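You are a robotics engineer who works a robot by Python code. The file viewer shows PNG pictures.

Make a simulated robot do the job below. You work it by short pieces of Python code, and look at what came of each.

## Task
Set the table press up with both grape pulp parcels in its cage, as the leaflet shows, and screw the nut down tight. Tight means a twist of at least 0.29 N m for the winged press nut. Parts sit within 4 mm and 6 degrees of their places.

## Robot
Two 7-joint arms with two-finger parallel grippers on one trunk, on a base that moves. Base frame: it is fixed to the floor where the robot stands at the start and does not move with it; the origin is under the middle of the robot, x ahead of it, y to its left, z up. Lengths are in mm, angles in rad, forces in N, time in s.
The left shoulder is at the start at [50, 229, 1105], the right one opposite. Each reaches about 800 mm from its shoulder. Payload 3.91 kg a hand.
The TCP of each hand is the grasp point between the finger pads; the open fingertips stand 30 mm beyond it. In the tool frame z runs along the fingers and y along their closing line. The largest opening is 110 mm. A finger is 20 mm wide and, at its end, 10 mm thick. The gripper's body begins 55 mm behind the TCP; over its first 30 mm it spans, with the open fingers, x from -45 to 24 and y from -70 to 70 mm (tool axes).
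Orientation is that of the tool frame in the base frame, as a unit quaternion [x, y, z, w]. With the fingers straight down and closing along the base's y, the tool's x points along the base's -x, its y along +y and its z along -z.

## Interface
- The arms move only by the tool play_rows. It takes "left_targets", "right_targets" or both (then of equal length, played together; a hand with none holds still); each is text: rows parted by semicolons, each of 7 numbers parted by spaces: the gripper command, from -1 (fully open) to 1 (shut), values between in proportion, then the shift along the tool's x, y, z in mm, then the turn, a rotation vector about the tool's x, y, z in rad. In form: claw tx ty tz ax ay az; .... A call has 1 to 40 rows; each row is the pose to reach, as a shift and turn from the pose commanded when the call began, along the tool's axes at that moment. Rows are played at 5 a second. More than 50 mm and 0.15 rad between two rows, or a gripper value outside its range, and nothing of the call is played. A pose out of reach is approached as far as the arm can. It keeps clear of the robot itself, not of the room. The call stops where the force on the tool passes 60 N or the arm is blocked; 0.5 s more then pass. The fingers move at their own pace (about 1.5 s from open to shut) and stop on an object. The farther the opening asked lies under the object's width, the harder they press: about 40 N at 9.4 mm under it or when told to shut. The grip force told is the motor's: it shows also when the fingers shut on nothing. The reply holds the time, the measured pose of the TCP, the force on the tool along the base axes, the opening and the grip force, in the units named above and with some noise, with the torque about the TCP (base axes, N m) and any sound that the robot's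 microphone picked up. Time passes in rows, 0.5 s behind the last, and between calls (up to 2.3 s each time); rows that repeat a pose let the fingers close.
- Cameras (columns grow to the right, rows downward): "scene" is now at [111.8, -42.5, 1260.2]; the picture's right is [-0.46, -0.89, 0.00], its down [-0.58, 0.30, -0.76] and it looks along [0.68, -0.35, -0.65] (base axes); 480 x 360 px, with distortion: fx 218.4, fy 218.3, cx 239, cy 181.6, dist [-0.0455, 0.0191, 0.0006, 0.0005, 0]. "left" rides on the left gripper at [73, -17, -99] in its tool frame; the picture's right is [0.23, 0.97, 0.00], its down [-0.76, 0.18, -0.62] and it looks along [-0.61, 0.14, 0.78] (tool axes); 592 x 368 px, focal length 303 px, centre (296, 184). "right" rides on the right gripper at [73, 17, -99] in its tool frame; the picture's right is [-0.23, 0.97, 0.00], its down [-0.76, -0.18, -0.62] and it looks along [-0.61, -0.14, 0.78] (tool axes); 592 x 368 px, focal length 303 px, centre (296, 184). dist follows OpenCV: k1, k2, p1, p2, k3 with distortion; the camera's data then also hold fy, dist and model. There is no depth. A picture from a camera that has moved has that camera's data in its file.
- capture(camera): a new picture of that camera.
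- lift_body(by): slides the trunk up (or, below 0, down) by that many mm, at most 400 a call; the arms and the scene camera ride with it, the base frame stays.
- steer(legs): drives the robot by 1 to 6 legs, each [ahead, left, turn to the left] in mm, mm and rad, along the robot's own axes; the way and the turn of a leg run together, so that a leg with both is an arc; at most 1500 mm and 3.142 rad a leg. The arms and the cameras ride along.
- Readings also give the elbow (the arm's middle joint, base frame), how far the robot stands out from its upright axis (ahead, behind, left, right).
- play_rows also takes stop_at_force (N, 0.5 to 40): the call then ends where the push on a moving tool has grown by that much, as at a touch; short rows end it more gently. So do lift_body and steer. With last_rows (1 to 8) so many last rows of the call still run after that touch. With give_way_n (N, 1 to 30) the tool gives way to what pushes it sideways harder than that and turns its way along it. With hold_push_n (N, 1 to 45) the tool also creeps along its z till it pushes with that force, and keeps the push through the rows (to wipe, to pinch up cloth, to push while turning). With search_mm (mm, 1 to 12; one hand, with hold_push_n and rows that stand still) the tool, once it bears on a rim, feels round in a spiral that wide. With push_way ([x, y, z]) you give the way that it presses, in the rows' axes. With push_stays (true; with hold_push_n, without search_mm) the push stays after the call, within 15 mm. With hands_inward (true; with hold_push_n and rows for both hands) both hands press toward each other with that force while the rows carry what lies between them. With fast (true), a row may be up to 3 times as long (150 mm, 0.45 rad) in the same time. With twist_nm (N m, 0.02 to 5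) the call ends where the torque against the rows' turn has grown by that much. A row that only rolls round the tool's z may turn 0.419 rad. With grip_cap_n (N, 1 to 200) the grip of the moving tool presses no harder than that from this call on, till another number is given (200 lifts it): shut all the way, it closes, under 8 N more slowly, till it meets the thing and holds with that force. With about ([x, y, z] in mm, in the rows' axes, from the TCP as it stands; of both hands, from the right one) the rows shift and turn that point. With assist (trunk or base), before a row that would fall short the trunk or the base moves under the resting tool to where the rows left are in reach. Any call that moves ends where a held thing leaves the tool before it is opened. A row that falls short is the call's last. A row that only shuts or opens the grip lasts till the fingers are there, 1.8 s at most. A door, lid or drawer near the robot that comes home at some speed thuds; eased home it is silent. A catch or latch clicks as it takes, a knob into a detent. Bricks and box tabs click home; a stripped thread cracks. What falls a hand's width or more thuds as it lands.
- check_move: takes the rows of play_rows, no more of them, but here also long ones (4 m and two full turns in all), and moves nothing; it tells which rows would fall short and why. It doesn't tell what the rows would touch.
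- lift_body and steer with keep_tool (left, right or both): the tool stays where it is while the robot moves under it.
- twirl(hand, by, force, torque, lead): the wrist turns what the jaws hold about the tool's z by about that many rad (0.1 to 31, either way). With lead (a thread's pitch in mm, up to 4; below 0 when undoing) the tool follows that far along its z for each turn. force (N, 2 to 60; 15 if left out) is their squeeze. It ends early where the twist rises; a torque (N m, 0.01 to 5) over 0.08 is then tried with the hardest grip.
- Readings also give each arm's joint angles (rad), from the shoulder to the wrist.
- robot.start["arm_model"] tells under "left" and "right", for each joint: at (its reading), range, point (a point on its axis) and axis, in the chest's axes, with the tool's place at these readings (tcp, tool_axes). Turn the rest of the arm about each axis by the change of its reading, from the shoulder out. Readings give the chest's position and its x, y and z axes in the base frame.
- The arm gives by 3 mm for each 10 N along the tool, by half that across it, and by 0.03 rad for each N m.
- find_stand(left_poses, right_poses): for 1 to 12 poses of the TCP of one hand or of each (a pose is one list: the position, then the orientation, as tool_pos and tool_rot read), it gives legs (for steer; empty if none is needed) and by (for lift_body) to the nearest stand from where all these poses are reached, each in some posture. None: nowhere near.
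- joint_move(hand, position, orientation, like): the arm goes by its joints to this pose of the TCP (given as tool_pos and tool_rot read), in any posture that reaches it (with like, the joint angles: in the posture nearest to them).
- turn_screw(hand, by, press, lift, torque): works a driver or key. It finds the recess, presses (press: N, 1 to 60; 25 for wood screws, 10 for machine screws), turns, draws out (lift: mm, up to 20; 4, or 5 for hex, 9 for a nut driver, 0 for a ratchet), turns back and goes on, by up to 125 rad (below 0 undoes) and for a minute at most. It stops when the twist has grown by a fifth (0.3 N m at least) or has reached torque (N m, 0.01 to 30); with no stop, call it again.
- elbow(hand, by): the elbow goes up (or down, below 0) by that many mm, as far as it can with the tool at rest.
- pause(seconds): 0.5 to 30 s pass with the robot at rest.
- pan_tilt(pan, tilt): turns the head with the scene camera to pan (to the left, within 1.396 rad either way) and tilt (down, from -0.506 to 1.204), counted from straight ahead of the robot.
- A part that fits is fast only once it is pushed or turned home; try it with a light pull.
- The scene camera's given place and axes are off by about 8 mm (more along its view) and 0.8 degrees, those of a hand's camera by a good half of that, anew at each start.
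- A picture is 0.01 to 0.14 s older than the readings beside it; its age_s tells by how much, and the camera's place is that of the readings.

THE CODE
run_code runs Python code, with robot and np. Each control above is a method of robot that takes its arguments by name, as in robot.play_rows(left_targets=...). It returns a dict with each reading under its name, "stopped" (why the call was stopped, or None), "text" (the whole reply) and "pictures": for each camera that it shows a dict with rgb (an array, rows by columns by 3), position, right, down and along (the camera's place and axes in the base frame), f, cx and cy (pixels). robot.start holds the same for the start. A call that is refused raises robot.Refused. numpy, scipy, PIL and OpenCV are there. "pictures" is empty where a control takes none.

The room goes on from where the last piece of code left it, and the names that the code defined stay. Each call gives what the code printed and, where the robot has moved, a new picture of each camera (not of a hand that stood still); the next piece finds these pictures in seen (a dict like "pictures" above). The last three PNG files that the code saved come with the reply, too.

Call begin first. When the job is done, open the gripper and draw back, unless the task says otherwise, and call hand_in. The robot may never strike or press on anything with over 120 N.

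Request:
begin()

```text
The code runs in /workdir/runs/start0.
t: 0.0
left_tool_pos: [456.2, -40.3, 1151.8]
left_tool_rot: [0.0, 1.0, 0.0, 0.0]
left_ft_force: [0.4, -0.4, -0.3]
left_torque: [0.01, -0.01, 0.04]
left_grip_width: 110.0
left_finger_force: 0.2
left_joint angles: [2.016, 0.01, -1.433, 1.093, -1.225, 1.888, -1.972]
left_elbow: [328.6, 214.6, 1240.5]
right_tool_pos: [328.7, -351.5, 1141.8]
right_tool_rot: [0.0, 1.0, 0.0, 0.0]
right_ft_force: [-0.7, 0.5, -0.9]
right_torque: [0.02, 0.0, 0.02]
right_grip_width: 110.0
right_finger_force: 0.2
right_joint angles: [-0.061, 2.058, 0.541, 1.936, -0.937, 1.782, -2.555]
right_elbow: [74.2, -499.2, 1258.8]
trunk travel left (down, up): [-325.0, 178.0]
robot x, y, heading: [2.7, -2.9, 0.0]
stands out: [502.0, 295.0, 295.0, 571.0]
chest position: [0.5, -1.2, 1104.8]
chest axes: [[1.0, 0.0, 0.0], [0.0, 1.0, 0.0], [0.0, 0.0, 1.0]]
head pan, tilt: [-0.475, 0.705]
at 0 s; pictures: scene, right, left
```

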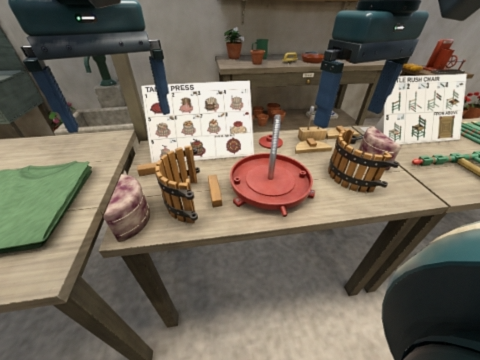

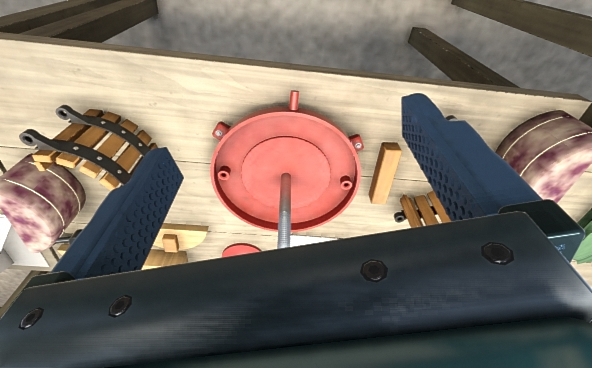

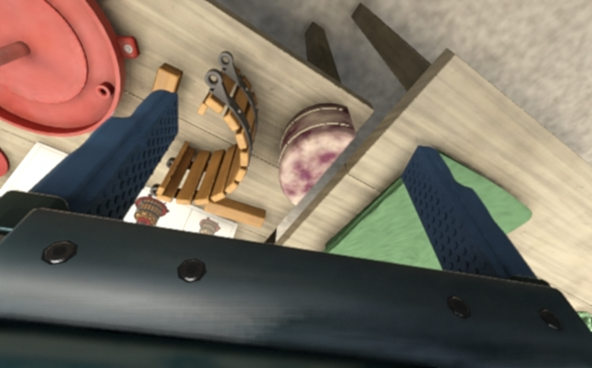

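```python
from PIL import Image
import cv2, json
st=robot.start
print(st.keys())
for k,v in st['pictures'].items():
    print(k,{a:(b if a!='rgb' else b.shape) for a,b in v.items()})
print(st['arm_model'])
im=Image.fromarray(st['pictures']['scene']['rgb'])
im.resize((1440,1080),Image.LANCZOS).save('s.png')
im.crop((130,70,270,170)).resize((1400,1000),Image.LANCZOS).save('s2.png')
```

```text
dict_keys(['stopped', 'text', 't', 'left_tool_pos', 'left_tool_rot', 'left_ft_force', 'left_torque', 'left_grip_width', 'left_finger_force', 'left_joint angles', 'left_elbow', 'right_tool_pos', 'right_tool_rot', 'right_ft_force', 'right_torque', 'right_grip_width', 'right_finger_force', 'right_joint angles', 'right_elbow', 'trunk travel left (down, up)', 'robot x, y, heading', 'stands out', 'chest position', 'chest axes', 'head pan, tilt', 'pictures', 'arm_model'])
scene {'position': array([ 111.8,  -42.5, 1260.2]), 'right': array([-0.4578, -0.8891,  0.    ]), 'down': array([-0.5761,  0.2966, -0.7617]), 'along': array([ 0.6772, -0.3487, -0.648 ]), 'f': 218.4, 'cx': 239.0, 'cy': 181.6, 'fy': 218.3, 'dist': array([-0.0455,  0.0191,  0.0006,  0.0005,  0.    ]), 'model': 'radial', 'age_s': 0.052, 'rgb': (360, 480, 3)}
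right {'position': array([ 254.2, -334.5, 1240.2]), 'right': array([ 2.287e-01,  9.735e-01, -3.000e-04]), 'down': array([ 0.7613, -0.1786,  0.6233]), 'along': array([ 0.6068, -0.1427, -0.782 ]), 'f': 302.6, 'cx': 296.0, 'cy': 184.0, 'age_s': 0.034, 'rgb': (368, 592, 3)}
left {'position': array([ 383.4,  -57.3, 1248.8]), 'right': array([-0.2259,  0.9742,  0.0016]), 'down': array([0.7621, 0.1757, 0.6232]), 'along': array([ 0.6068,  0.1421, -0.782 ]), 'f': 302.6, 'cx': 296.0, 'cy': 184.0, 'age_s': 0.046, 'rgb': (368, 592, 3)}
{'left': {'at': [2.01516, 0.01082, -1.43239, 1.0931, -1.2254, 1.88845, -1.9724], 'range': [[-1.15192, 2.96706], [-0.40143, 2.56563], [-2.56563, 2.56563], [0.03491, 2.51327], [-2.86234, 2.86234], [-2.00713, 2.00713], [-3.00197, 3.00197]], 'point': [[50.0, 164.6, 0.0], [50.0, 229.0, 0.0], [134.0, 230.0, 40.0], [328.9, 212.6, 135.8], [381.0, 137.9, 172.2], [456.7, -40.5, 235.9], [456.7, -40.5, 180.9]], 'axis': [[0.0, -1.0, 0.0], [-0.4298, 0.0, 0.9029], [-0.9029, -0.0109, -0.4298], [0.4271, -0.1379, -0.8936], [-0.371, 0.8746, -0.3123], [0.9205, 0.3907, 0.0007], [-0.0006, -0.0003, 1.0]], 'slides': [False, False, False, False, False, False, False], 'tcp': [456.8, -40.5, 45.9], 'tool_axes': [[-1.0, 0.0002, -0.0006], [0.0002, 1.0, 0.0003], [0.0006, 0.0003, -1.0]]}, 'right': {'at': [-0.06161, 2.05687, 0.54088, 1.9354, -0.93759, 1.78163, -2.55586], 'range': [[-1.15192, 2.96706], [-0.40143, 2.56563], [-2.56563, 2.56563], [0.03491, 2.51327], [-2.86234, 2.86234], [-2.00713, 2.00713], [-3.00197, 3.00197]], 'point': [[50.0, -164.6, 0.0], [50.0, -229.0, 0.0], [52.7, -311.2, 43.4], [76.6, -498.3, 152.6], [161.7, -461.2, 184.2], [328.0, -351.1, 226.9], [328.0, -351.1, 171.9]], 'axis': [[0.0, -1.0, 0.0], [-0.9981, 0.0, 0.0615], [0.0287, -0.8841, 0.4663], [-0.4673, 0.4005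, 0.7882], [0.8153, 0.5401, 0.2089], [-0.5522, 0.8337, -0.0004], [-0.0001, -0.0005, -1.0]], 'slides': [False, False, False, False, False, False, False], 'tcp': [328.0, -351.2, 36.9], 'tool_axes': [[-1.0, 0.0007, 0.0001], [0.0007, 1.0, -0.0005], [-0.0001, -0.0005, -1.0]]}}
at 0 s; pictures: s.png, s2.png
```

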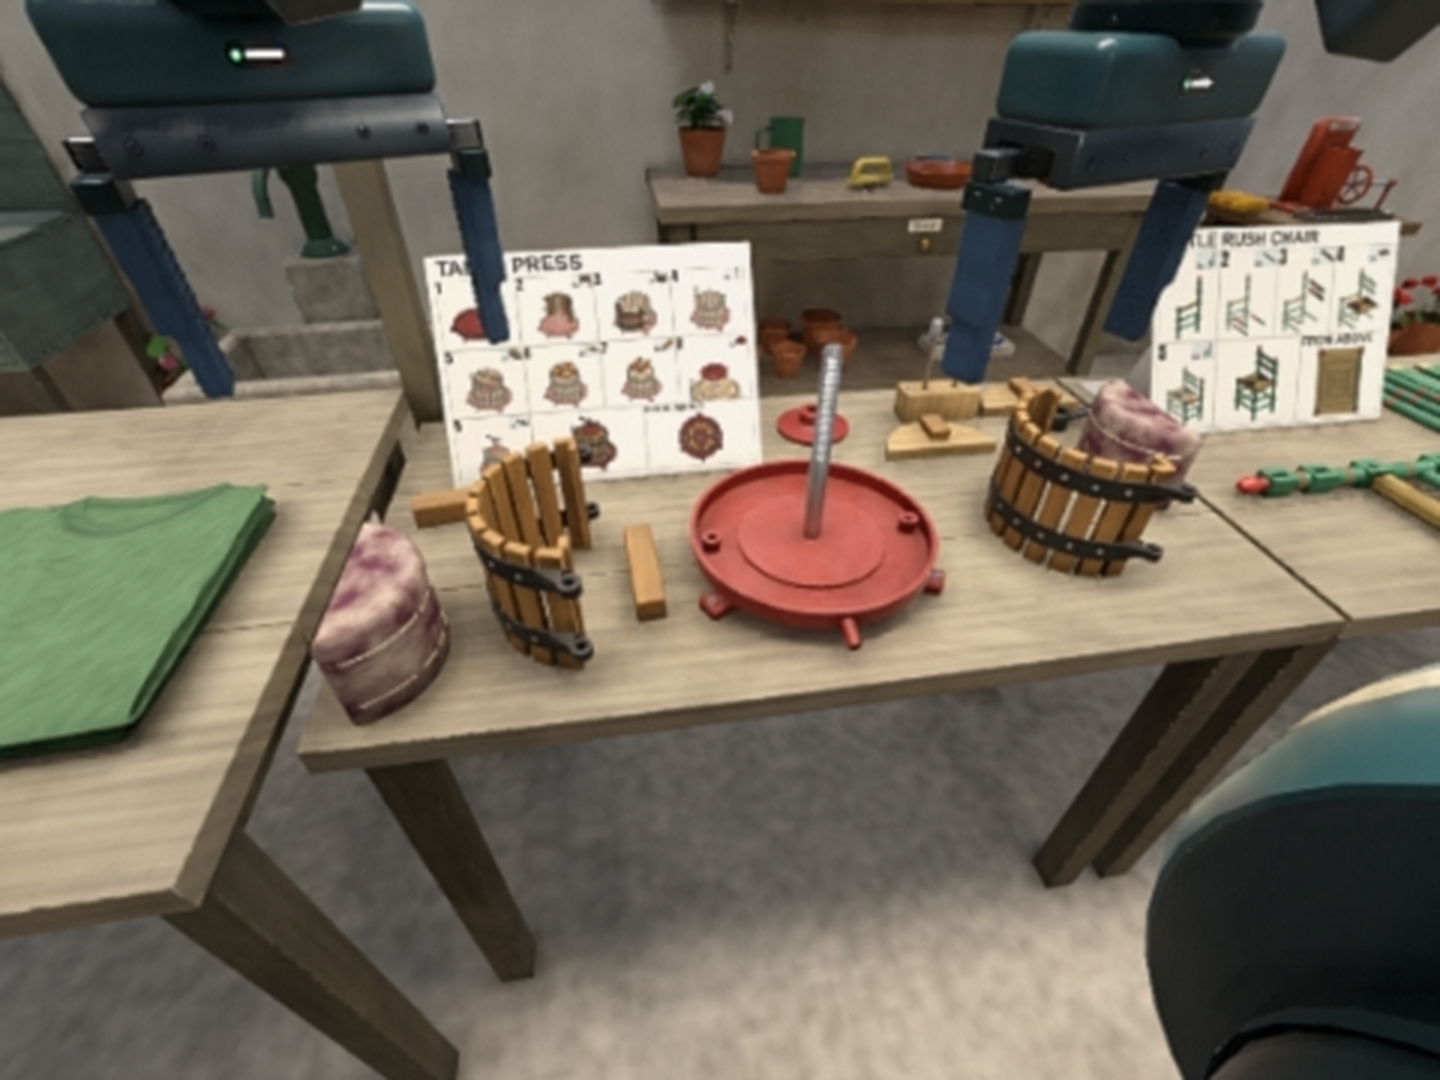

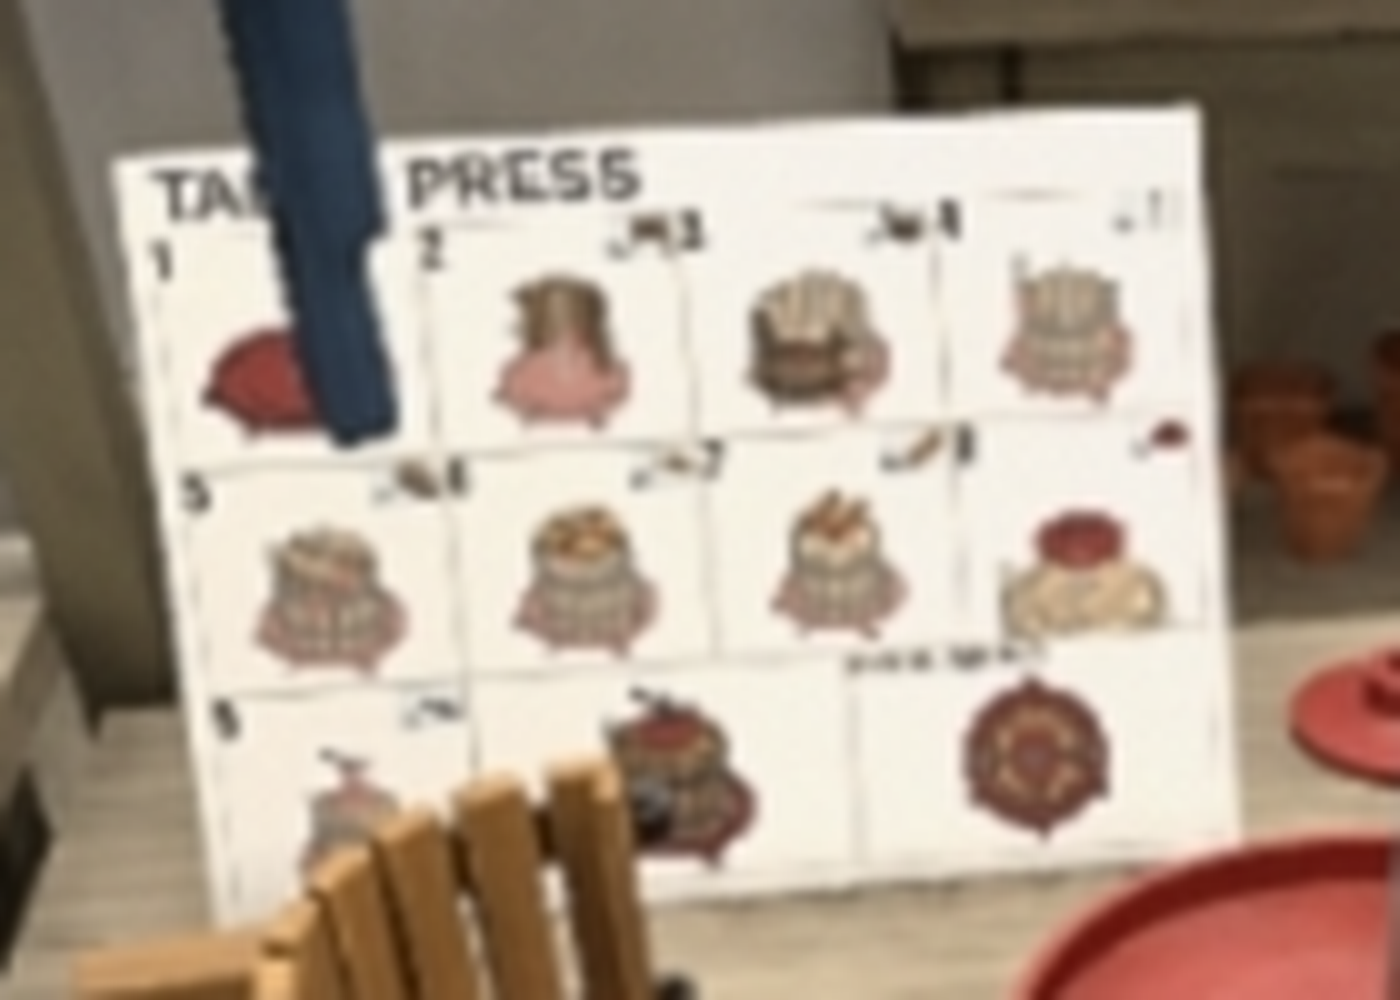

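```python
from scipy.spatial.transform import Rotation as Rot, Slerp
np.set_printoptions(precision=2,suppress=True,linewidth=160)
def ray(p,u,v):
    if 'dist' in p and p.get('dist') is not None:
        K=np.array([[p['f'],0,p['cx']],[0,p.get('fy',p['f']),p['cy']],[0,0,1]])
        x,y=cv2.undistortPoints(np.array([[[u,v]]],float),K,np.array(p['dist'],float))[0,0]
    else:
        x,y=(u-p['cx'])/p['f'],(v-p['cy'])/p['f']
    d=np.array(p['along'])+x*np.array(p['right'])+y*np.array(p['down'])
    return np.array(p['position'],float),d/np.linalg.norm(d)
def onz(p,u,v,z):
    o,d=ray(p,u,v); return o+d*(z-o[2])/d[2]
def tri(*obs):
    A=np.zeros((3,3));b=np.zeros(3);rs=[]
    for p,u,v in obs:
        o,d=ray(p,u,v);M=np.eye(3)-np.outer(d,d);A+=M;b+=M@o;rs.append((o,M))
    X=np.linalg.solve(A,b)
    return X,np.array([np.linalg.norm(M@(X-o)) for o,M in rs])
def proj(p,X):
    X=np.atleast_2d(np.array(X,float))-p['position']
    x=X@p['right']/(X@p['along']);y=X@p['down']/(X@p['along'])
    if p.get('dist') is not None:
        k1,k2,p1,p2,k3=p['dist'];r2=x*x+y*y;s=1+k1*r2+k2*r2*r2
        x,y=x*s+2*p1*x*y+p2*(r2+2*x*x),y*s+p1*(r2+2*y*y)+2*p2*x*y
    return np.squeeze(np.stack([p['cx']+p['f']*x,p['cy']+p.get('fy',p['f'])*y],-1))
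S0,R0,L0=[st['pictures'][k] for k in('scene','right','left')]
print('spindle base',tri((S0,271,178),(R0,286,176)))
print('sock L',tri((S0,237,180),(R0,346,183),(L0,104,90)))
print('sock R',tri((S0,303,173),(R0,223,174)))
print('spout',tri((S0,285,214),(R0,295,92)))
print('block',tri((S0,217,203),(R0,392,146),(L0,170,68)))
for n,(u,v) in dict(tl=(100,252),tr=(447,206),leafBL=(152,162),leafBR=(254,154),plate=(271,142),pinblock=(312,138),parL=(128,225),parR=(382,160)).items():
    print(n,onz(S0,u,v,830),onz(S0,u,v,860))
```

```text
spindle base (array([ 621.16, -441.58,  736.2 ]), array([1.24, 1.24]))
sock L (array([ 645.81, -319.2 ,  758.48]), array([8.9 , 4.41, 6.47]))
sock R (array([ 584.14, -565.11,  741.06]), array([2.32, 2.32]))
spout (array([ 450.01, -381.26,  736.94]), array([1.81, 1.81]))
block (array([ 595.19, -219.4 ,  733.33]), array([9.66, 4.87, 7.37]))
tl [487.87 113.53 830.  ] [461.64 102.65 860.  ]
tr [ 208.12 -735.    830.  ] [ 201.4 -686.7  860. ]
leafBL [790.31 -56.3  830.  ] [742.99 -55.34 860.  ]
leafBR [ 672.29 -391.41  830.  ] [ 633.21 -367.08  860.  ]
plate [ 715.36 -492.77  830.  ] [ 673.27 -461.37  860.  ]
pinblock [ 667.43 -657.52  830.  ] [ 628.69 -614.63  860.  ]
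parL [539.75  48.05 830.  ] [509.91  41.73 860.  ]
parR [ 436.22 -773.15  830.  ] [ 413.59 -722.2   860.  ]
at 0 s; pictures: none, as the robot has not moved
```

```python
for n,(u,v) in dict(tl=(100,252),tr=(447,206),bl=(140,142),br=(355,128),leafBL=(152,162),leafBR=(254,154),plate=(271,142),pinblock=(312,138),parL=(128,225),parR=(382,160),cageL=(180,205),cageR=(358,180),blk1=(215,190),blk2=(145,170),brd1=(312,147),brd2=(338,133)).items():
    print(n,onz(S0,u,v,715))
print(tri((S0,100,252),(L0,373,108)))
print(robot.check_move(left_targets="-1 0 0 0 0 0 0")['text'])
```

```text
tl [588.39 155.24 715.  ]
tr [ 233.87 -920.11  715.  ]
bl [1176.74  -37.84  715.  ]
br [  795.06 -1114.48   715.  ]
leafBL [971.68 -59.99 715.  ]
leafBR [ 822.12 -484.68  715.  ]
plate [ 876.7  -613.13  715.  ]
pinblock [ 815.96 -821.92  715.  ]
parL [654.15  72.25 715.  ]
parR [ 522.94 -968.47  715.  ]
cageL [664.08 -99.   715.  ]
cageR [ 476.25 -756.38  715.  ]
blk1 [ 679.57 -235.29  715.  ]
blk2 [926.26 -23.27 715.  ]
brd1 [ 748.86 -762.03  715.  ]
brd2 [ 795.13 -983.65  715.  ]
(array([589.73, 148.92, 710.8 ]), array([7.38, 7.38]))
every row is in reach
at 0 s; pictures: scene
```

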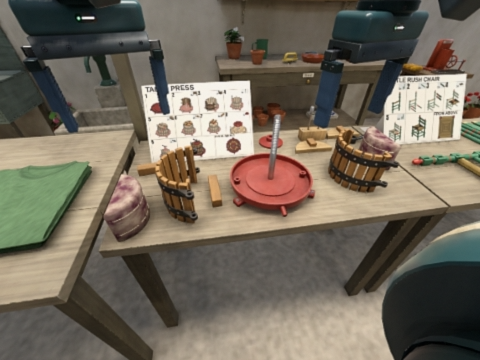

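```python
r=robot.steer(legs=[[0,0,-0.318],[150,-225,0]])
print(r['text'])
r=robot.pan_tilt(pan=0,tilt=0.75)
print(r['text'])
```

```text
t: 3.9
left_tool_pos: [492.5, -450.0, 1151.1]
left_tool_rot: [0.16, 0.987, 0.001, 0.0]
left_ft_force: [0.4, -0.2, -0.7]
left_torque: [0.01, 0.01, 0.02]
left_grip_width: 110.0
left_finger_force: 0.1
left_joint angles: [2.016, 0.01, -1.433, 1.093, -1.225, 1.888, -1.972]
left_elbow: [449.0, -166.8, 1241.5]
right_tool_pos: [272.1, -703.0, 1140.4]
right_tool_rot: [0.161, 0.987, 0.0, 0.0]
right_ft_force: [0.8, -0.9, 0.1]
right_torque: [-0.01, -0.02, 0.0]
right_grip_width: 110.0
right_finger_force: 0.1
right_joint angles: [-0.061, 2.056, 0.541, 1.936, -0.937, 1.782, -2.555]
right_elbow: [-14.9, -764.0, 1259.1]
trunk travel left (down, up): [-325.0, 178.0]
robot x, y, heading: [70.3, -265.2, -0.322]
stands out: [502.0, 295.0, 295.0, 572.0]
chest position: [72.3, -264.0, 1105.5]
chest axes: [[0.9486, -0.3166, -0.0001], [0.3166, 0.9486, 0.0001], [0.0001, -0.0001, 1.0]]
head pan, tilt: [-0.475, 0.705]
t: 5.2
left_tool_pos: [492.6, -450.2, 1151.1]
left_tool_rot: [0.16, 0.987, 0.001, 0.0]
left_ft_force: [-0.7, -0.8, -1.0]
left_torque: [-0.01, -0.03, 0.02]
left_grip_width: 110.0
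left_finger_force: 0.0
left_joint angles: [2.016, 0.01, -1.433, 1.093, -1.225, 1.888, -1.972]
left_elbow: [451.5, -169.3, 1240.1]
right_tool_pos: [272.1, -703.2, 1140.5]
right_tool_rot: [0.161, 0.987, 0.0, 0.0]
right_ft_force: [0.1, -0.3, 0.4]
right_torque: [0.02, -0.01, 0.0]
right_grip_width: 110.0
right_finger_force: 0.0
right_joint angles: [-0.061, 2.058, 0.541, 1.936, -0.937, 1.782, -2.555]
right_elbow: [-14.9, -764.0, 1259.1]
trunk travel left (down, up): [-325.0, 178.0]
robot x, y, heading: [70.4, -265.5, -0.322]
stands out: [502.0, 295.0, 295.0, 571.0]
chest position: [72.3, -264.2, 1105.5]
chest axes: [[0.9486, -0.3166, 0.0], [0.3166, 0.9486, 0.0], [0.0, 0.0, 1.0]]
head pan, tilt: [0.0, 0.749]
at 5 s; pictures: scene, right, left
```

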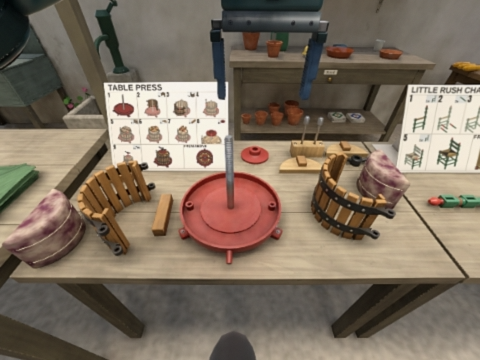

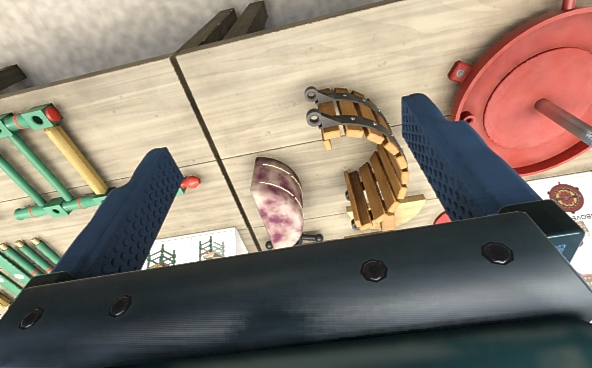

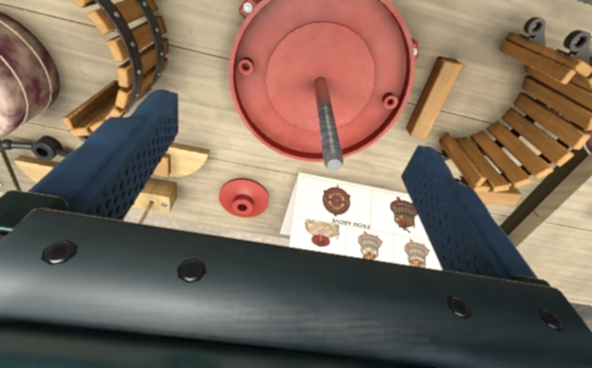

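```python
S1,R1,L1=[seen[k] for k in('scene','right','left')]
H=-0.320; O=np.array([621.,-441.,0]); RT=Rot.from_euler('z',H).as_matrix()
def T2B(p): return O+RT@np.array(p,float)
def B2T(p): return RT.T@(np.array(p,float)-O)
def camT(p):
    q=dict(p); q['position']=B2T(p['position'])
    for k in('right','down','along'): q[k]=RT.T@np.array(p[k])
    return q
last=dict(r)
G={'left':-1.0,'right':-1.0}
def upd(r):
    global last
    for k,v in r.items():
        if k!='pictures': last[k]=v
    return r
def pose(h):
    return B2T(last[h+'_tool_pos']), RT.T@Rot.from_quat(last[h+'_tool_rot']).as_matrix()
def show(h,r=None):
    p,R=pose(h)
    print(h,'t',last['t'],'p',p,'z',np.round(R[:,2],3),'y',np.round(R[:,1],3),'F',RT.T@np.array(last[h+'_ft_force']),'M',RT.T@np.array(last[h+'_torque']),'w',last[h+'_grip_width'],'gf',last[h+'_finger_force'],'stop',last['stopped'])
def Rdown(yaw=0,pitch=0,roll=0):
    # yaw about vertical (deg); pitch>0 leans the fingers forward (away from the camera side)
    R0_=np.array([[-1,0,0],[0,1,0],[0,0,-1.]])
    return Rot.from_euler('z',yaw,degrees=True).as_matrix()@Rot.from_euler('y',-pitch,degrees=True).as_matrix()@Rot.from_euler('x',roll,degrees=True).as_matrix()@R0_
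def mkrows(h,wps,step=35,astep=0.12,hold=0):
    p0,R0_=pose(h); rows=[]; pc,Rc=p0,R0_; g=G[h]
    for w in wps:
        p=pc if w[0] is None else np.array(w[0],float); R=Rc if len(w)<2 or w[1] is None else w[1]
        if len(w)>2 and w[2] is not None: g=w[2]
        rv=Rot.from_matrix(Rc.T@R).as_rotvec()
        n=max(1,int(np.ceil(max(np.linalg.norm(p-pc)/step,np.linalg.norm(rv)/astep))))
        for i in range(1,n+1):
            pi=pc+(p-pc)*i/n; Ri=Rc@Rot.from_rotvec(rv*i/n).as_matrix()
            rows.append([g,*(R0_.T@(pi-p0)),*Rot.from_matrix(R0_.T@Ri).as_rotvec()])
        pc,Rc=p,R
    rows+= [rows[-1]]*hold
    return rows,g
def txt(rows): return '; '.join(' '.join('%.4f'%x for x in r) for r in rows)
pics={}
def play(h,rows,**kw):
    r=robot.play_rows(**{h+'_targets':txt(rows)},**kw); upd(r); G[h]=rows[-1][0]
    for k,v in r['pictures'].items(): pics[k]=camT(v)
    return r
def extra(r):
    keys=('t:','left_','right_','trunk travel','robot x','stands out','chest ','head pan')
    for l in r['text'].split('\n'):
        if not l.startswith(keys): print('  >>',l)
def go(h,*wps,step=35,astep=0.12,hold=0,quiet=False,**kw):
    rows,g=mkrows(h,wps,step,astep,hold)
    assert len(rows)<=40,len(rows)
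    r=play(h,rows,**kw)
    if not quiet: show(h); extra(r)
    return r
def chk(h,*wps):
    rows,g=mkrows(h,wps,150,0.45)
    t=robot.check_move(**{h+'_targets':txt(rows)})['text']; print(h,t); return t
def cap(c):
    r=robot.capture(camera=c); upd(r); pics[c]=camT(r['pictures'][c]); return pics[c]
def sv(p,name='a.png',box=None,s=3,flip=False,grid=0,marks=None):
    im=Image.fromarray(p['rgb'])
    if box is None: box=(0,0,im.width,im.height)
    im=im.crop(box).resize((int((box[2]-box[0])*s),int((box[3]-box[1])*s)),Image.BICUBIC)
    a=np.array(im)
    if marks is not None:
        for u,v in np.atleast_2d(marks):
            cv2.circle(a,(int(round((u+.5-box[0])*s)),int(round((v+.5-box[1])*s))),2,(0,255,0),-1)
    if grid:
        for u in range(-(-box[0]//grid)*grid,box[2],grid):
            x=int((u+.5-box[0])*s); cv2.line(a,(x,0),(x,10),(0,255,255),1); cv2.putText(a,str(u),(x-12,24),0,0.4,(0,255,255),1)
            for v in range(-(-box[1]//grid)*grid,box[3],grid):
                y=int((v+.5-box[1])*s); cv2.drawMarker(a,(x,y),(0,255,255),cv2.MARKER_CROSS,5,1)
        for v in range(-(-box[1]//grid)*grid,box[3],grid):
            y=int((v+.5-box[1])*s); cv2.putText(a,str(v),(2,y+4),0,0.4,(0,255,255),1)
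    if flip: a=a[::-1,::-1]
    Image.fromarray(a).save(name)
show('left');show('right')
S0,R0,L0,S1,R1,L1=map(camT,(S0,R0,L0,S1,R1,L1))
print(B2T(last['chest position']))
sv(S1,'a.png',(0,60,480,300),3.5)
print(tri((S1,231,206),(L1,321,82),(R1,541,104),(R0,286,176)))
print(tri((S1,229,137),(L1,334,164)))
print('plate',tri((S1,255,150),(L1,243,206)))
```

```text
left t 5.2 p [-118.99  -49.12 1151.1 ] z [-0.  0. -1.] y [0. 1. 0.] F [-0.41 -0.98 -1.  ] M [-0.   -0.03  0.02] w 110.0 gf 0.0 stop None
right t 5.2 p [-248.71 -358.64 1140.5 ] z [ 0.  0. -1.] y [0. 1. 0.] F [ 0.19 -0.25  0.4 ] M [ 0.02 -0.    0.  ] w 110.0 gf 0.0 stop None
[-576.46   -4.78 1105.5 ]
(array([-26.16,   9.93, 762.59]), array([ 8.09,  7.49,  3.05, 12.66]))
(array([-28.64,  15.29, 995.73]), array([0.45, 0.45]))
plate (array([303.03, -74.4 , 731.27]), array([0.01, 0.01]))
at 5 s; pictures: a.png
```

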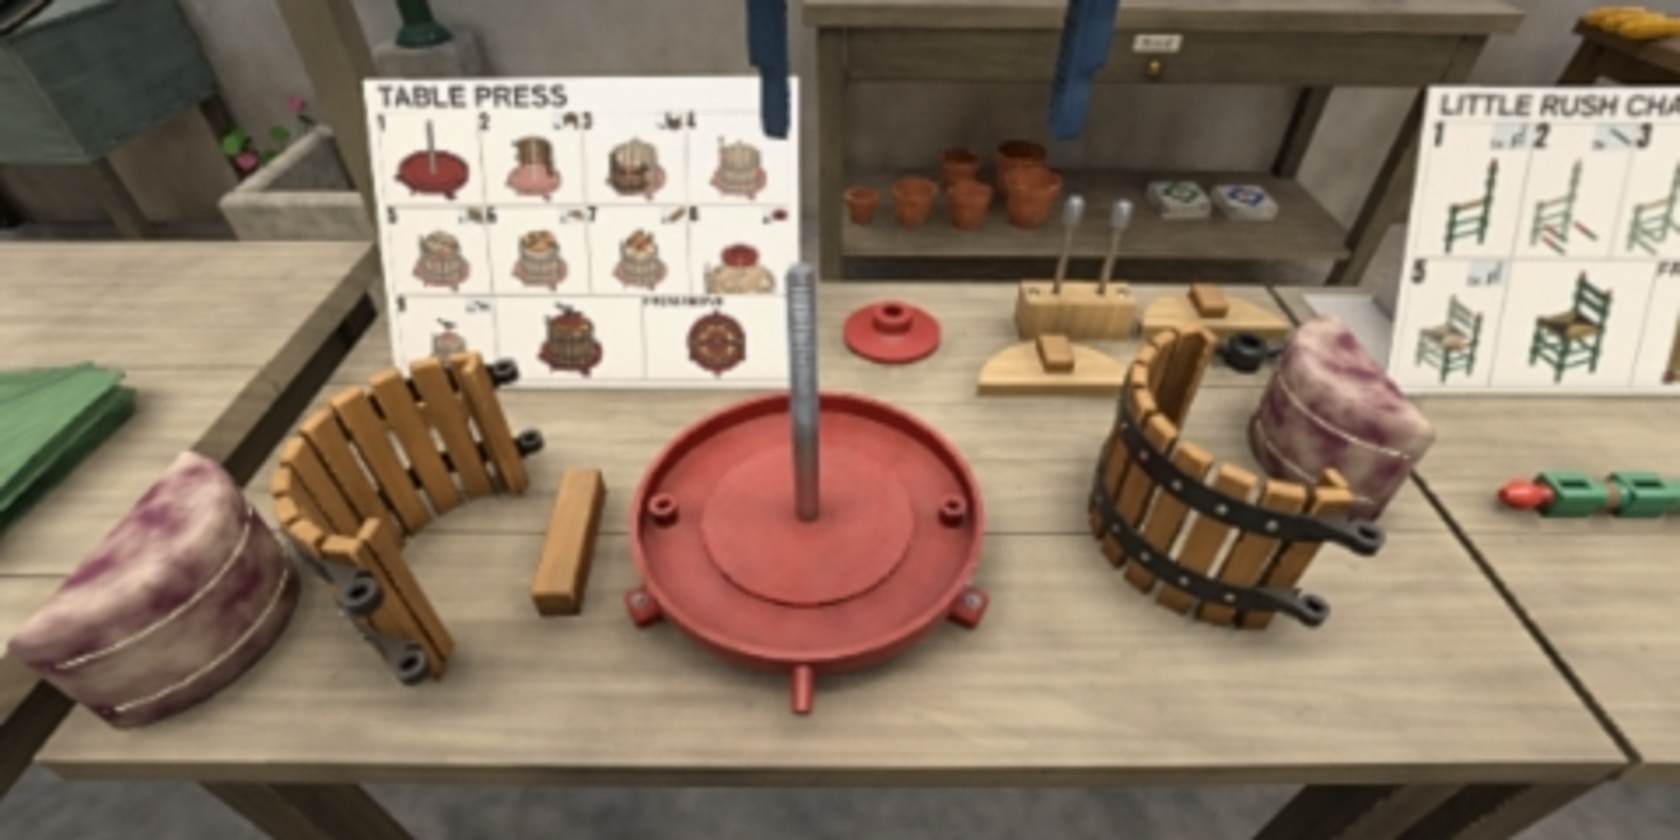

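```python
print(onz(S1,113,170,720),onz(S1,227,170,720),tri((S1,227,170),(L1,299,173)))
chk('left',([-80,217,1130],Rdown(0,10)),([80,217,990],Rdown(0,45)))
go('left',([-80,217,1130],Rdown(0,10)),([80,217,990],Rdown(0,45)))
sv(pics['left'],'a.png',None,2.5,flip=True)
```

```text
[188.02 482.31 720.  ] [186.07  38.73 720.  ] (array([198.11,  37.13, 708.72]), array([2.65, 2.65]))
left every row is in reach
left t 8.7 p [ 78.43 217.93 988.3 ] z [ 0.7  -0.   -0.71] y [0. 1. 0.] F [0.66 0.22 0.3 ] M [ 0.01  0.04 -0.01] w 110.0 gf 0.0 stop None
  >> left joints allow a turn about the tool's z of: [0.873, -5.76]
Traceback (most recent call last):
  File "code6", line 5, in <module>
    sv(pics['left'],'a.png',None,2.5,flip=True)
       ~~~~^^^^^^^^
KeyError: 'left'
at 9 s; pictures: scene, left
```

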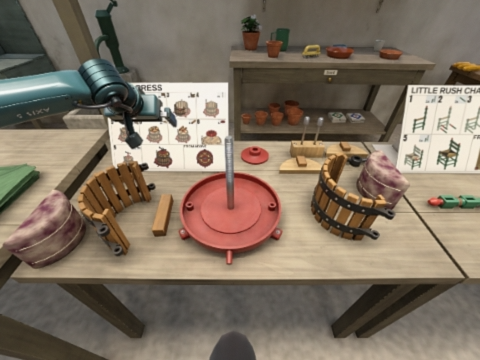

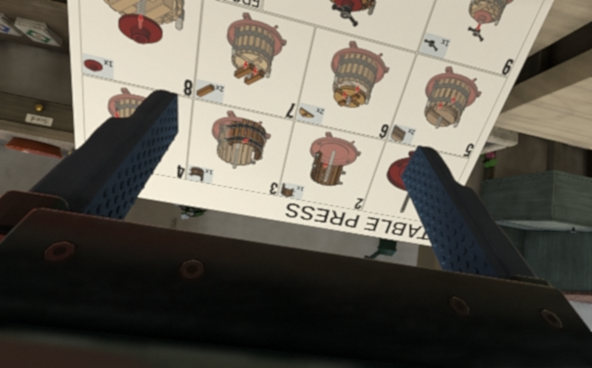

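```python
p=cap('left')
sv(p,'a.png',(60,0,560,250),3.6,flip=True)
```

```text
at 9 s; pictures: a.png
```

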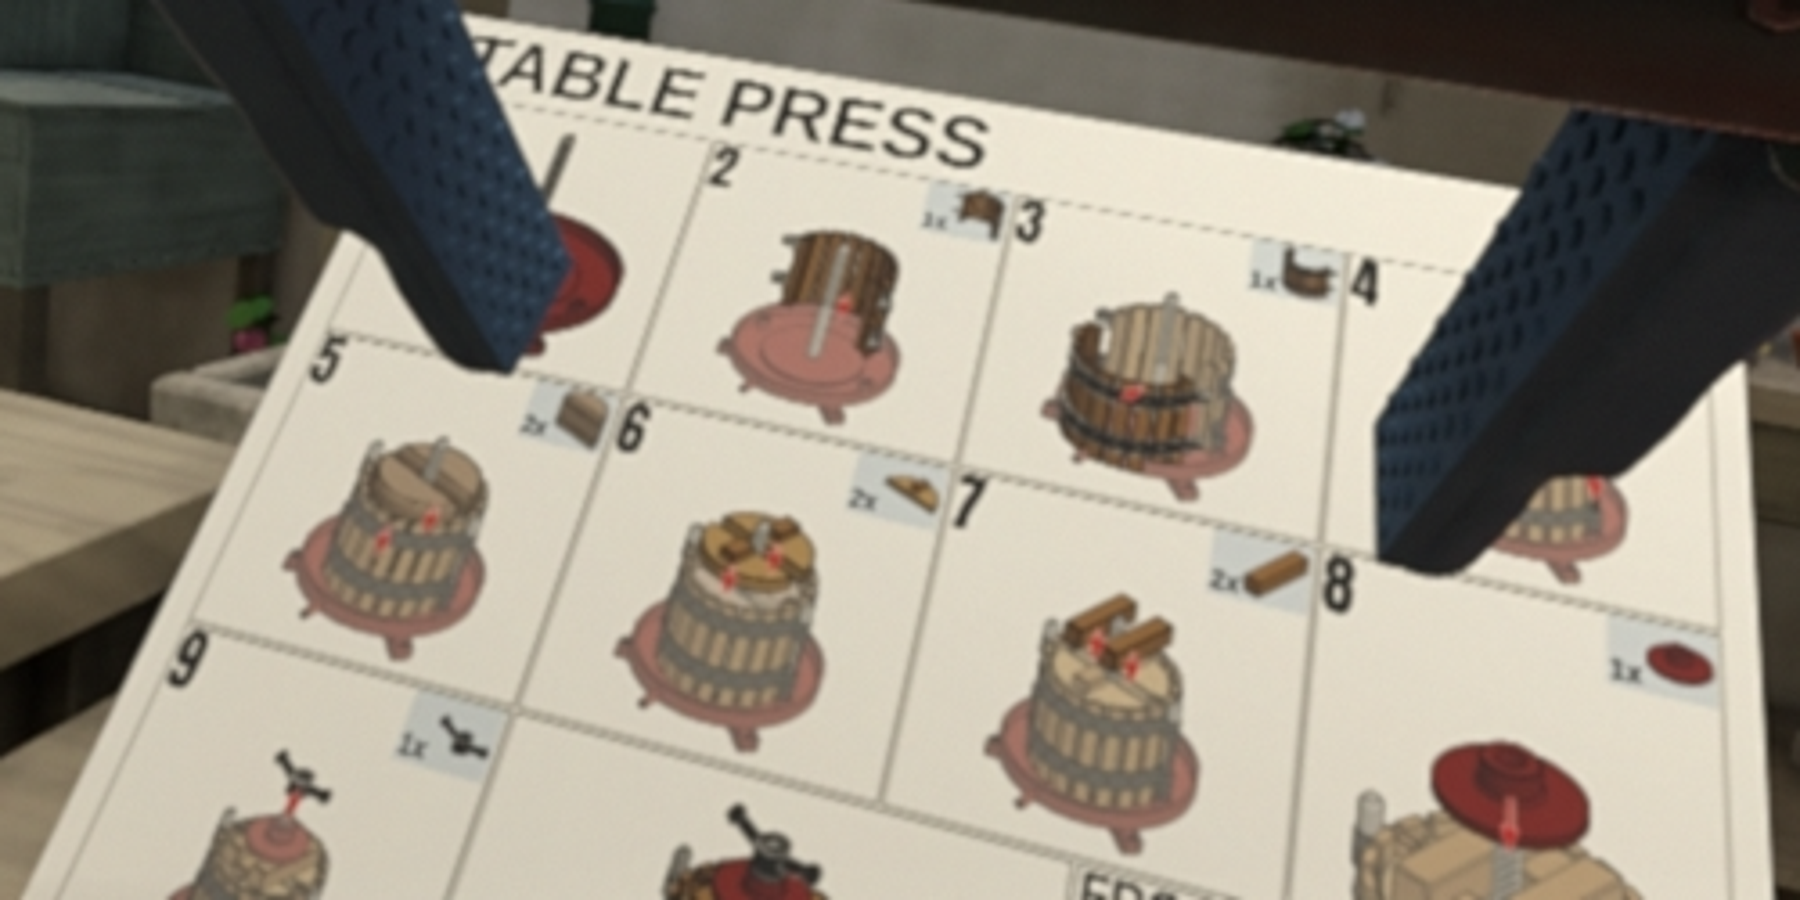

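```python
L2=p
def unflip(x,y,box=(60,0,560,250),s=3.6): return box[2]-x/s-.5, box[3]-y/s-.5
def unz(x,y,box,s): return box[0]+x/s-.5, box[1]+y/s-.5
b=(0,60,480,300)
for n,a,c in [('2',(485,122),(722,168)),('3',(588,122),(1030,222)),('8',(694,215),(1338,586)),('9',(402,305),(187,660)),('5',(392,215),(328,358))]:
    print(n,tri((S1,*unz(*a,b,3.5)),(L2,*unflip(*c))))
print(L2['position'])
```

```text
2 (array([279.86, 328.14, 975.61]), array([6.57, 6.57]))
3 (array([265.51, 226.94, 978.34]), array([4.01, 4.01]))
8 (array([223.88, 132.62, 905.75]), array([0.23, 0.23]))
9 (array([302.35, 513.18, 751.26]), array([0.34, 0.34]))
5 (array([301.05, 471.99, 874.6 ]), array([6.55, 6.55]))
[ -41.29  202.81 1007.2 ]
at 9 s; pictures: none, as the robot has not moved
```

```python
go('left',([150,270,980],Rdown(0,68)),hold=1)
La=cap('left'); sv(La,'a.png',(100,0,500,230),4,flip=True)
go('left',([160,135,980],Rdown(0,68)),hold=1)
Lb=cap('left'); sv(Lb,'b.png',(100,0,500,230),4,flip=True)
```

```text
left t 10.0 p [150.87 268.91 982.5 ] z [ 0.93  0.   -0.37] y [-0.  1.  0.] F [-0.82 -0.38  0.  ] M [-0.02  0.    0.02] w 110.0 gf 0.1 stop None
  >> left joints allow a turn about the tool's z of: [1.92, -5.76]
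left t 11.3 p [160.85 135.48 978.2 ] z [ 0.93  0.01 -0.37] y [-0.01  1.   -0.  ] F [ 0.6   0.09 -0.4 ] M [-0.01 -0.03  0.  ] w 110.0 gf 0.1 stop None
  >> left joints allow a turn about the tool's z of: [1.92, -5.061]
at 11 s; pictures: scene, left, a.png, b.png
```

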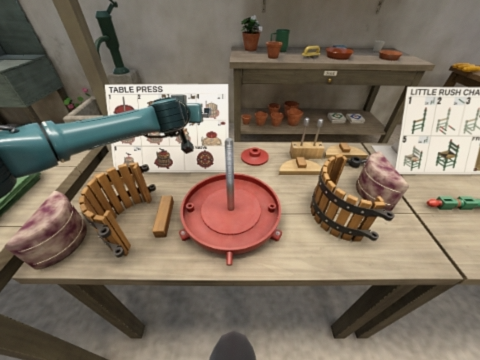

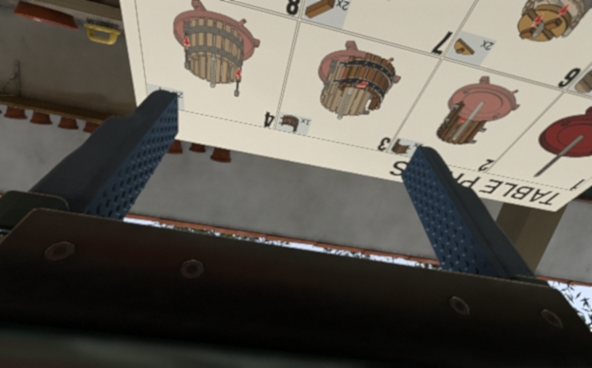

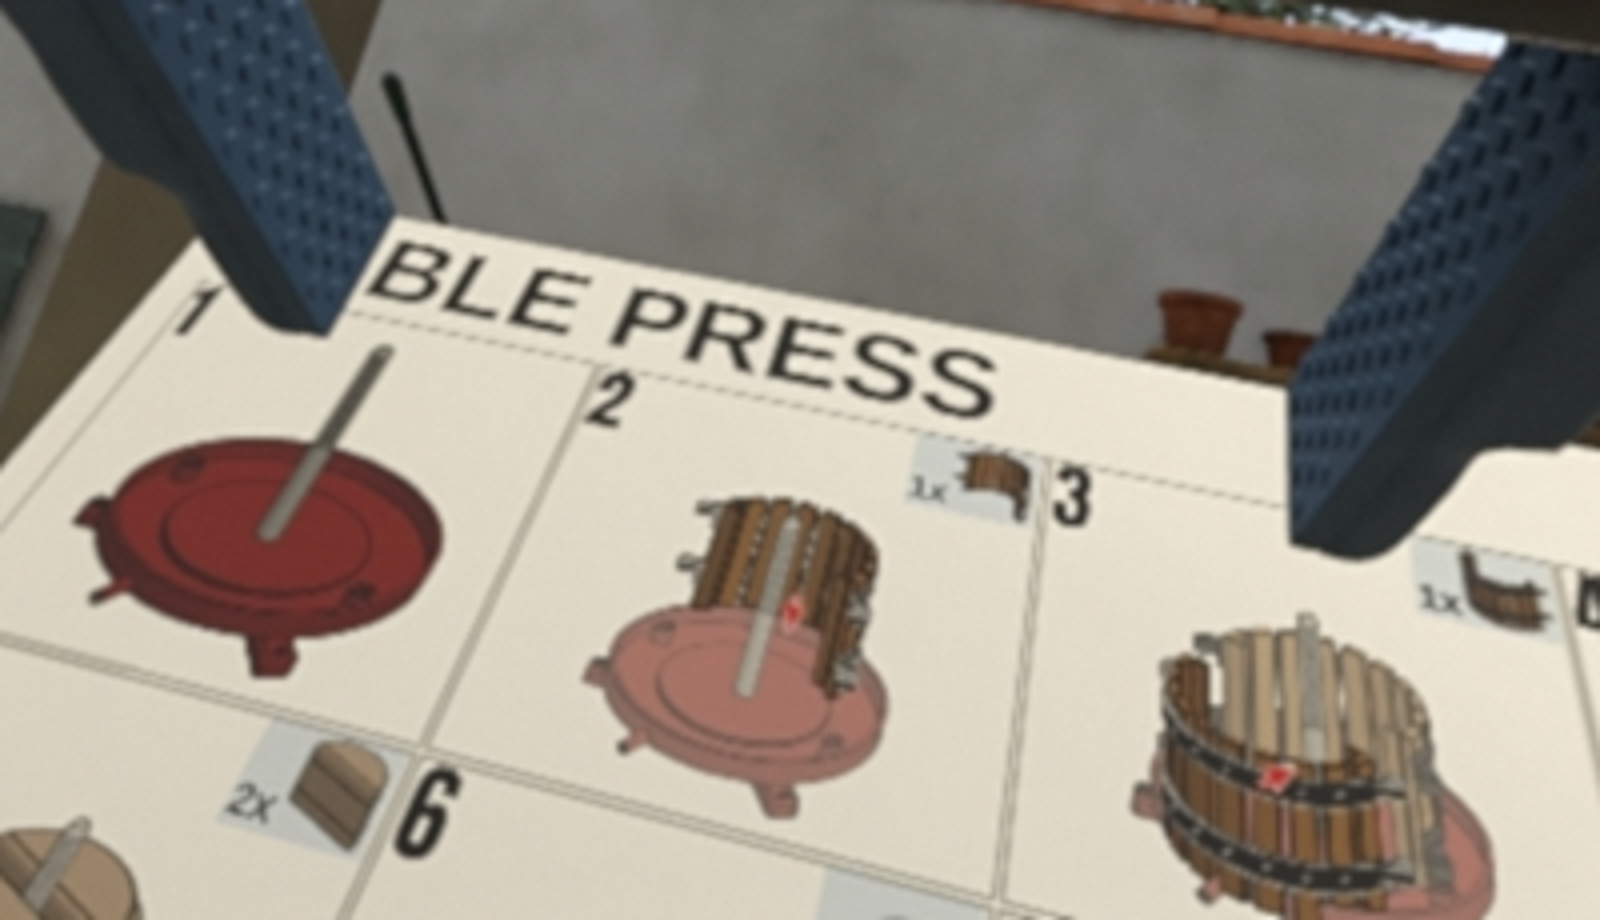

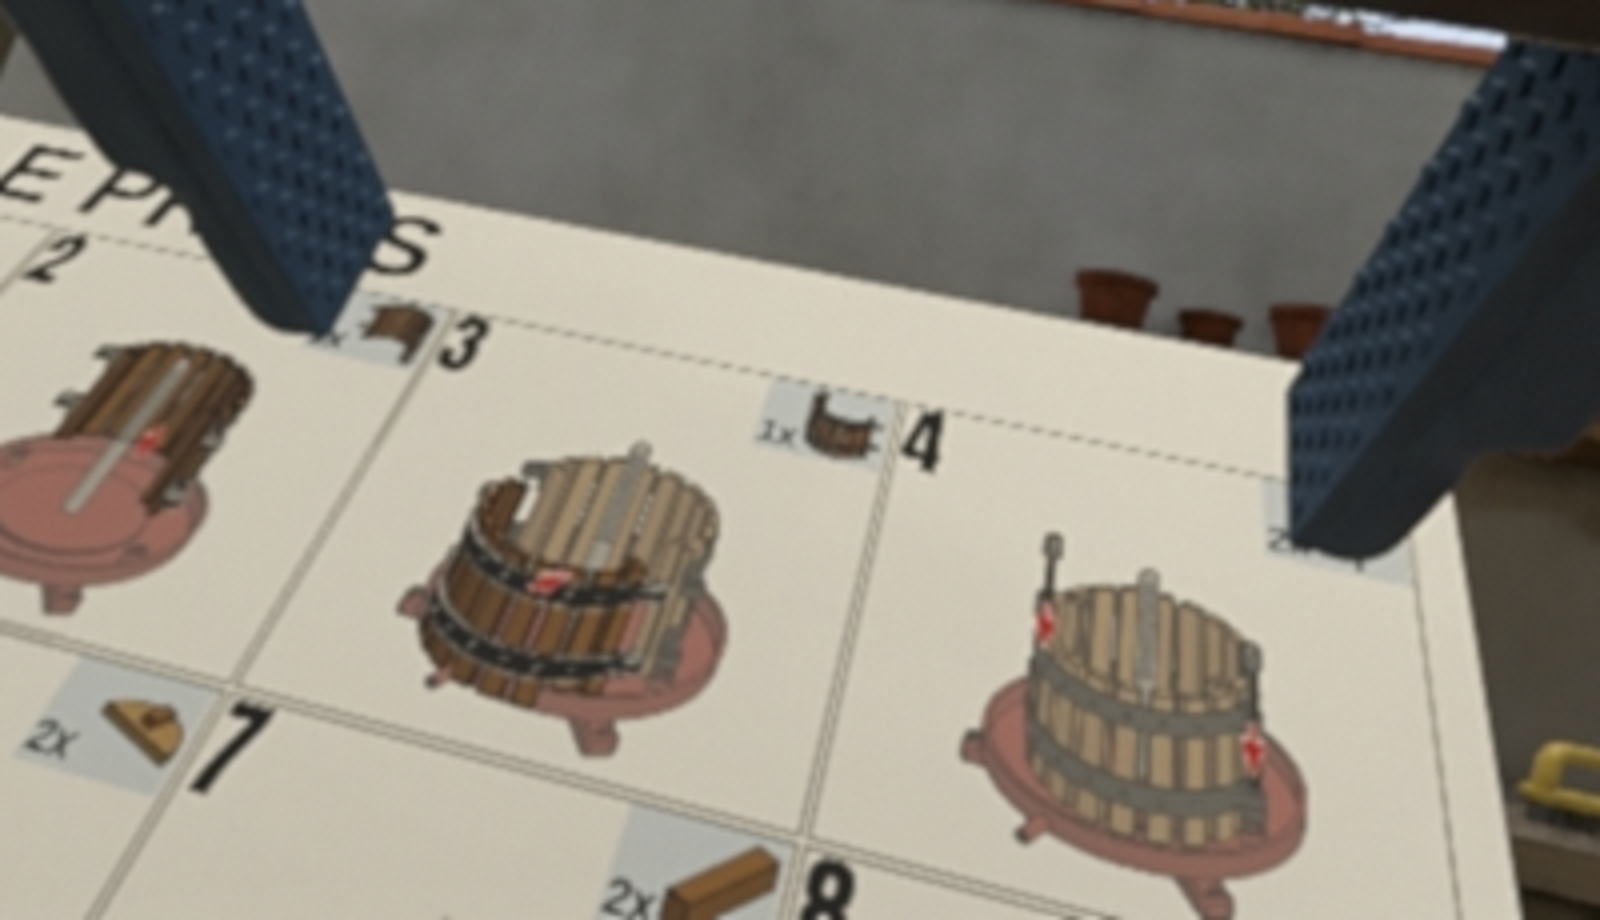

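```python
bx=(100,0,500,230)
for a,c in [((1045,458),(447,310)),((1000,895),(235,685)),((597,368),(52,230))]:
    print(tri((La,*unflip(*a,bx,4)),(Lb,*unflip(*c,bx,4))))
go('left',([140,140,930],Rdown(0,45)),hold=1)
Lc=cap('left'); sv(Lc,'a.png',(100,0,500,230),4,flip=True)
```

```text
(array([297.15, 231.38, 977.55]), array([0.74, 0.74]))
(array([257.13, 230.76, 903.04]), array([0.64, 0.64]))
(array([299.8 , 332.04, 977.22]), array([1.03, 1.03]))
left t 12.5 p [139.67 141.2  930.8 ] z [ 0.7  -0.01 -0.71] y [ 0.01  1.   -0.  ] F [-0.07 -1.08  0.1 ] M [0.   0.   0.02] w 110.0 gf 0.1 stop None
  >> left joints allow a turn about the tool's z of: [0.873, -5.585]
at 13 s; pictures: scene, left, a.png
```

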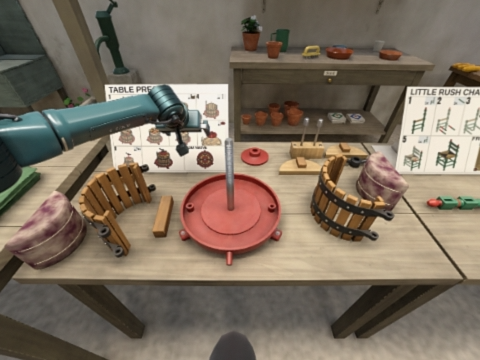

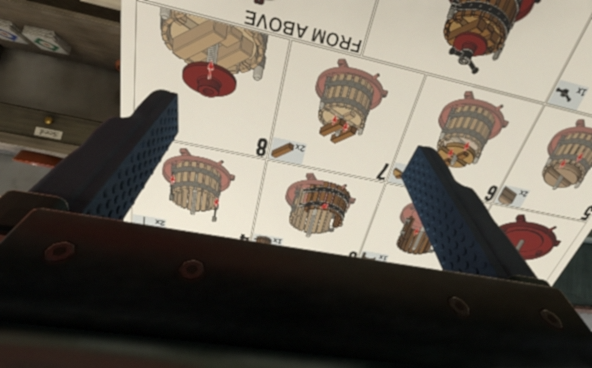

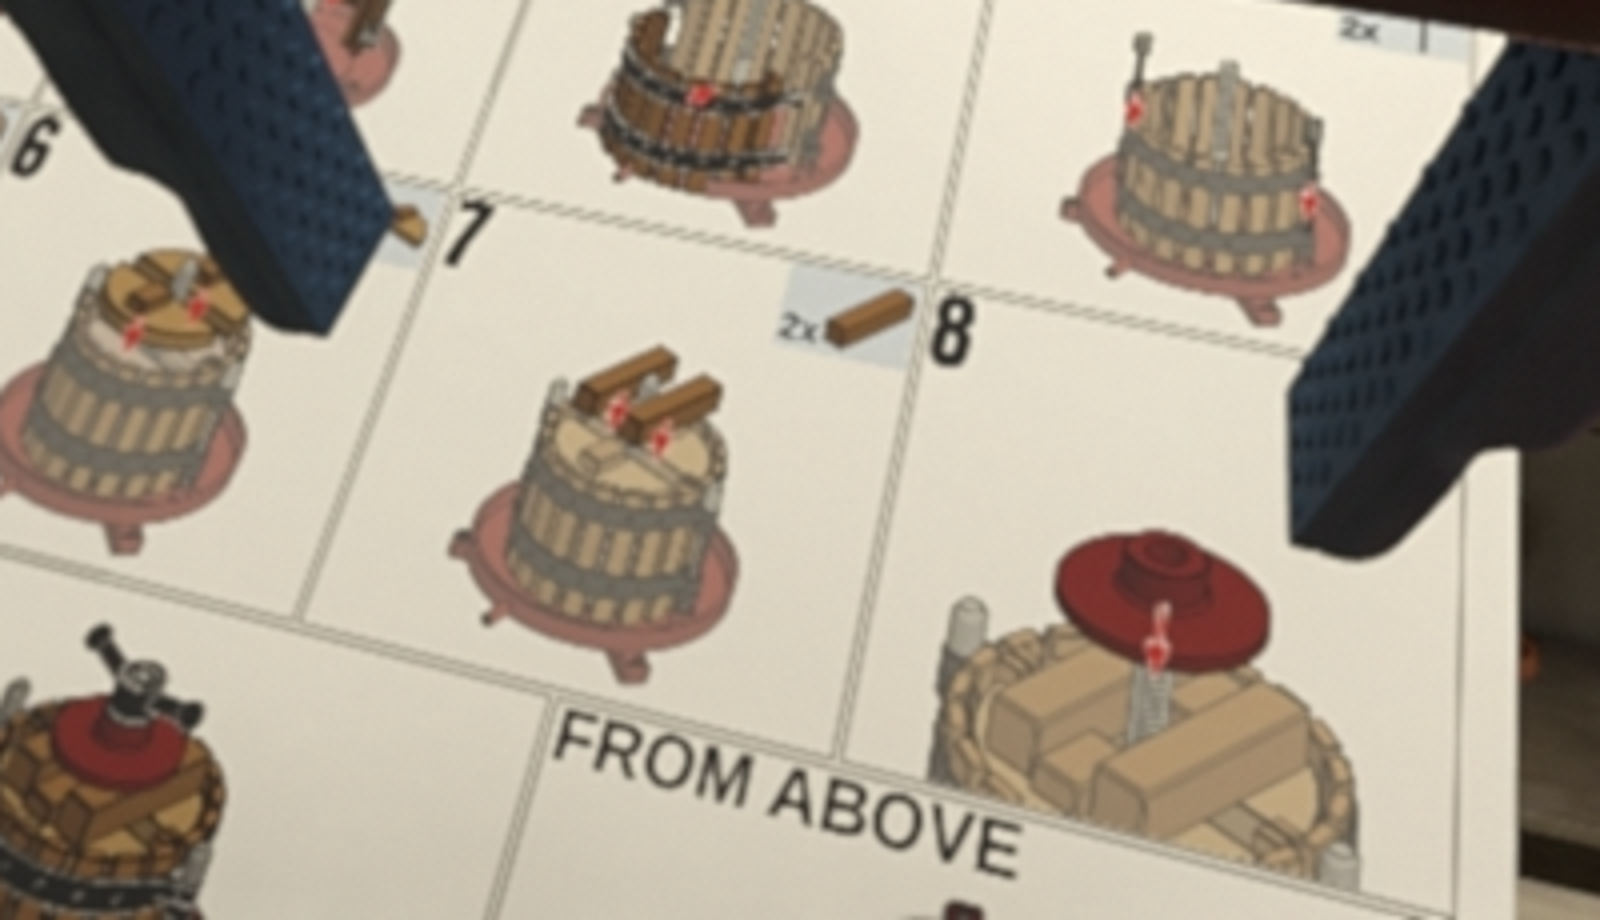

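```python
go('left',([150,130,865],Rdown(0,28)),hold=1)
Ld=cap('left'); sv(Ld,'a.png',(100,0,500,230),4,flip=True)
go('left',([150,130,950],Rdown(0,28)),([190,345,945],Rdown(0,38)),hold=1)
Le=cap('left'); sv(Le,'b.png',(100,0,500,230),4,flip=True)
```

```text
left t 13.6 p [150.97 129.99 865.6 ] z [ 0.47 -0.01 -0.88] y [ 0.    1.   -0.01] F [-0.98  0.1   0.5 ] M [-0.02 -0.02  0.01] w 110.0 gf 0.1 stop None
  >> left joints allow a turn about the tool's z of: [0.349, -5.76]
left t 16.1 p [182.58 316.92 947.1 ] z [ 0.6   0.01 -0.8 ] y [-0.01  1.    0.01] F [-0.32 -0.32  0.1 ] M [0.01 0.01 0.  ] w 110.0 gf 0.0 stop None
  >> left hand out of reach, approached as far as the arm can: row 10 (row 10: joint 7 at its end (1 is at the shoulder); short by 30.0 mm and 0.017 rad)
  >> left joints allow a turn about the tool's z of: [0.0, -5.934]
at 16 s; pictures: scene, left, a.png, b.png
```

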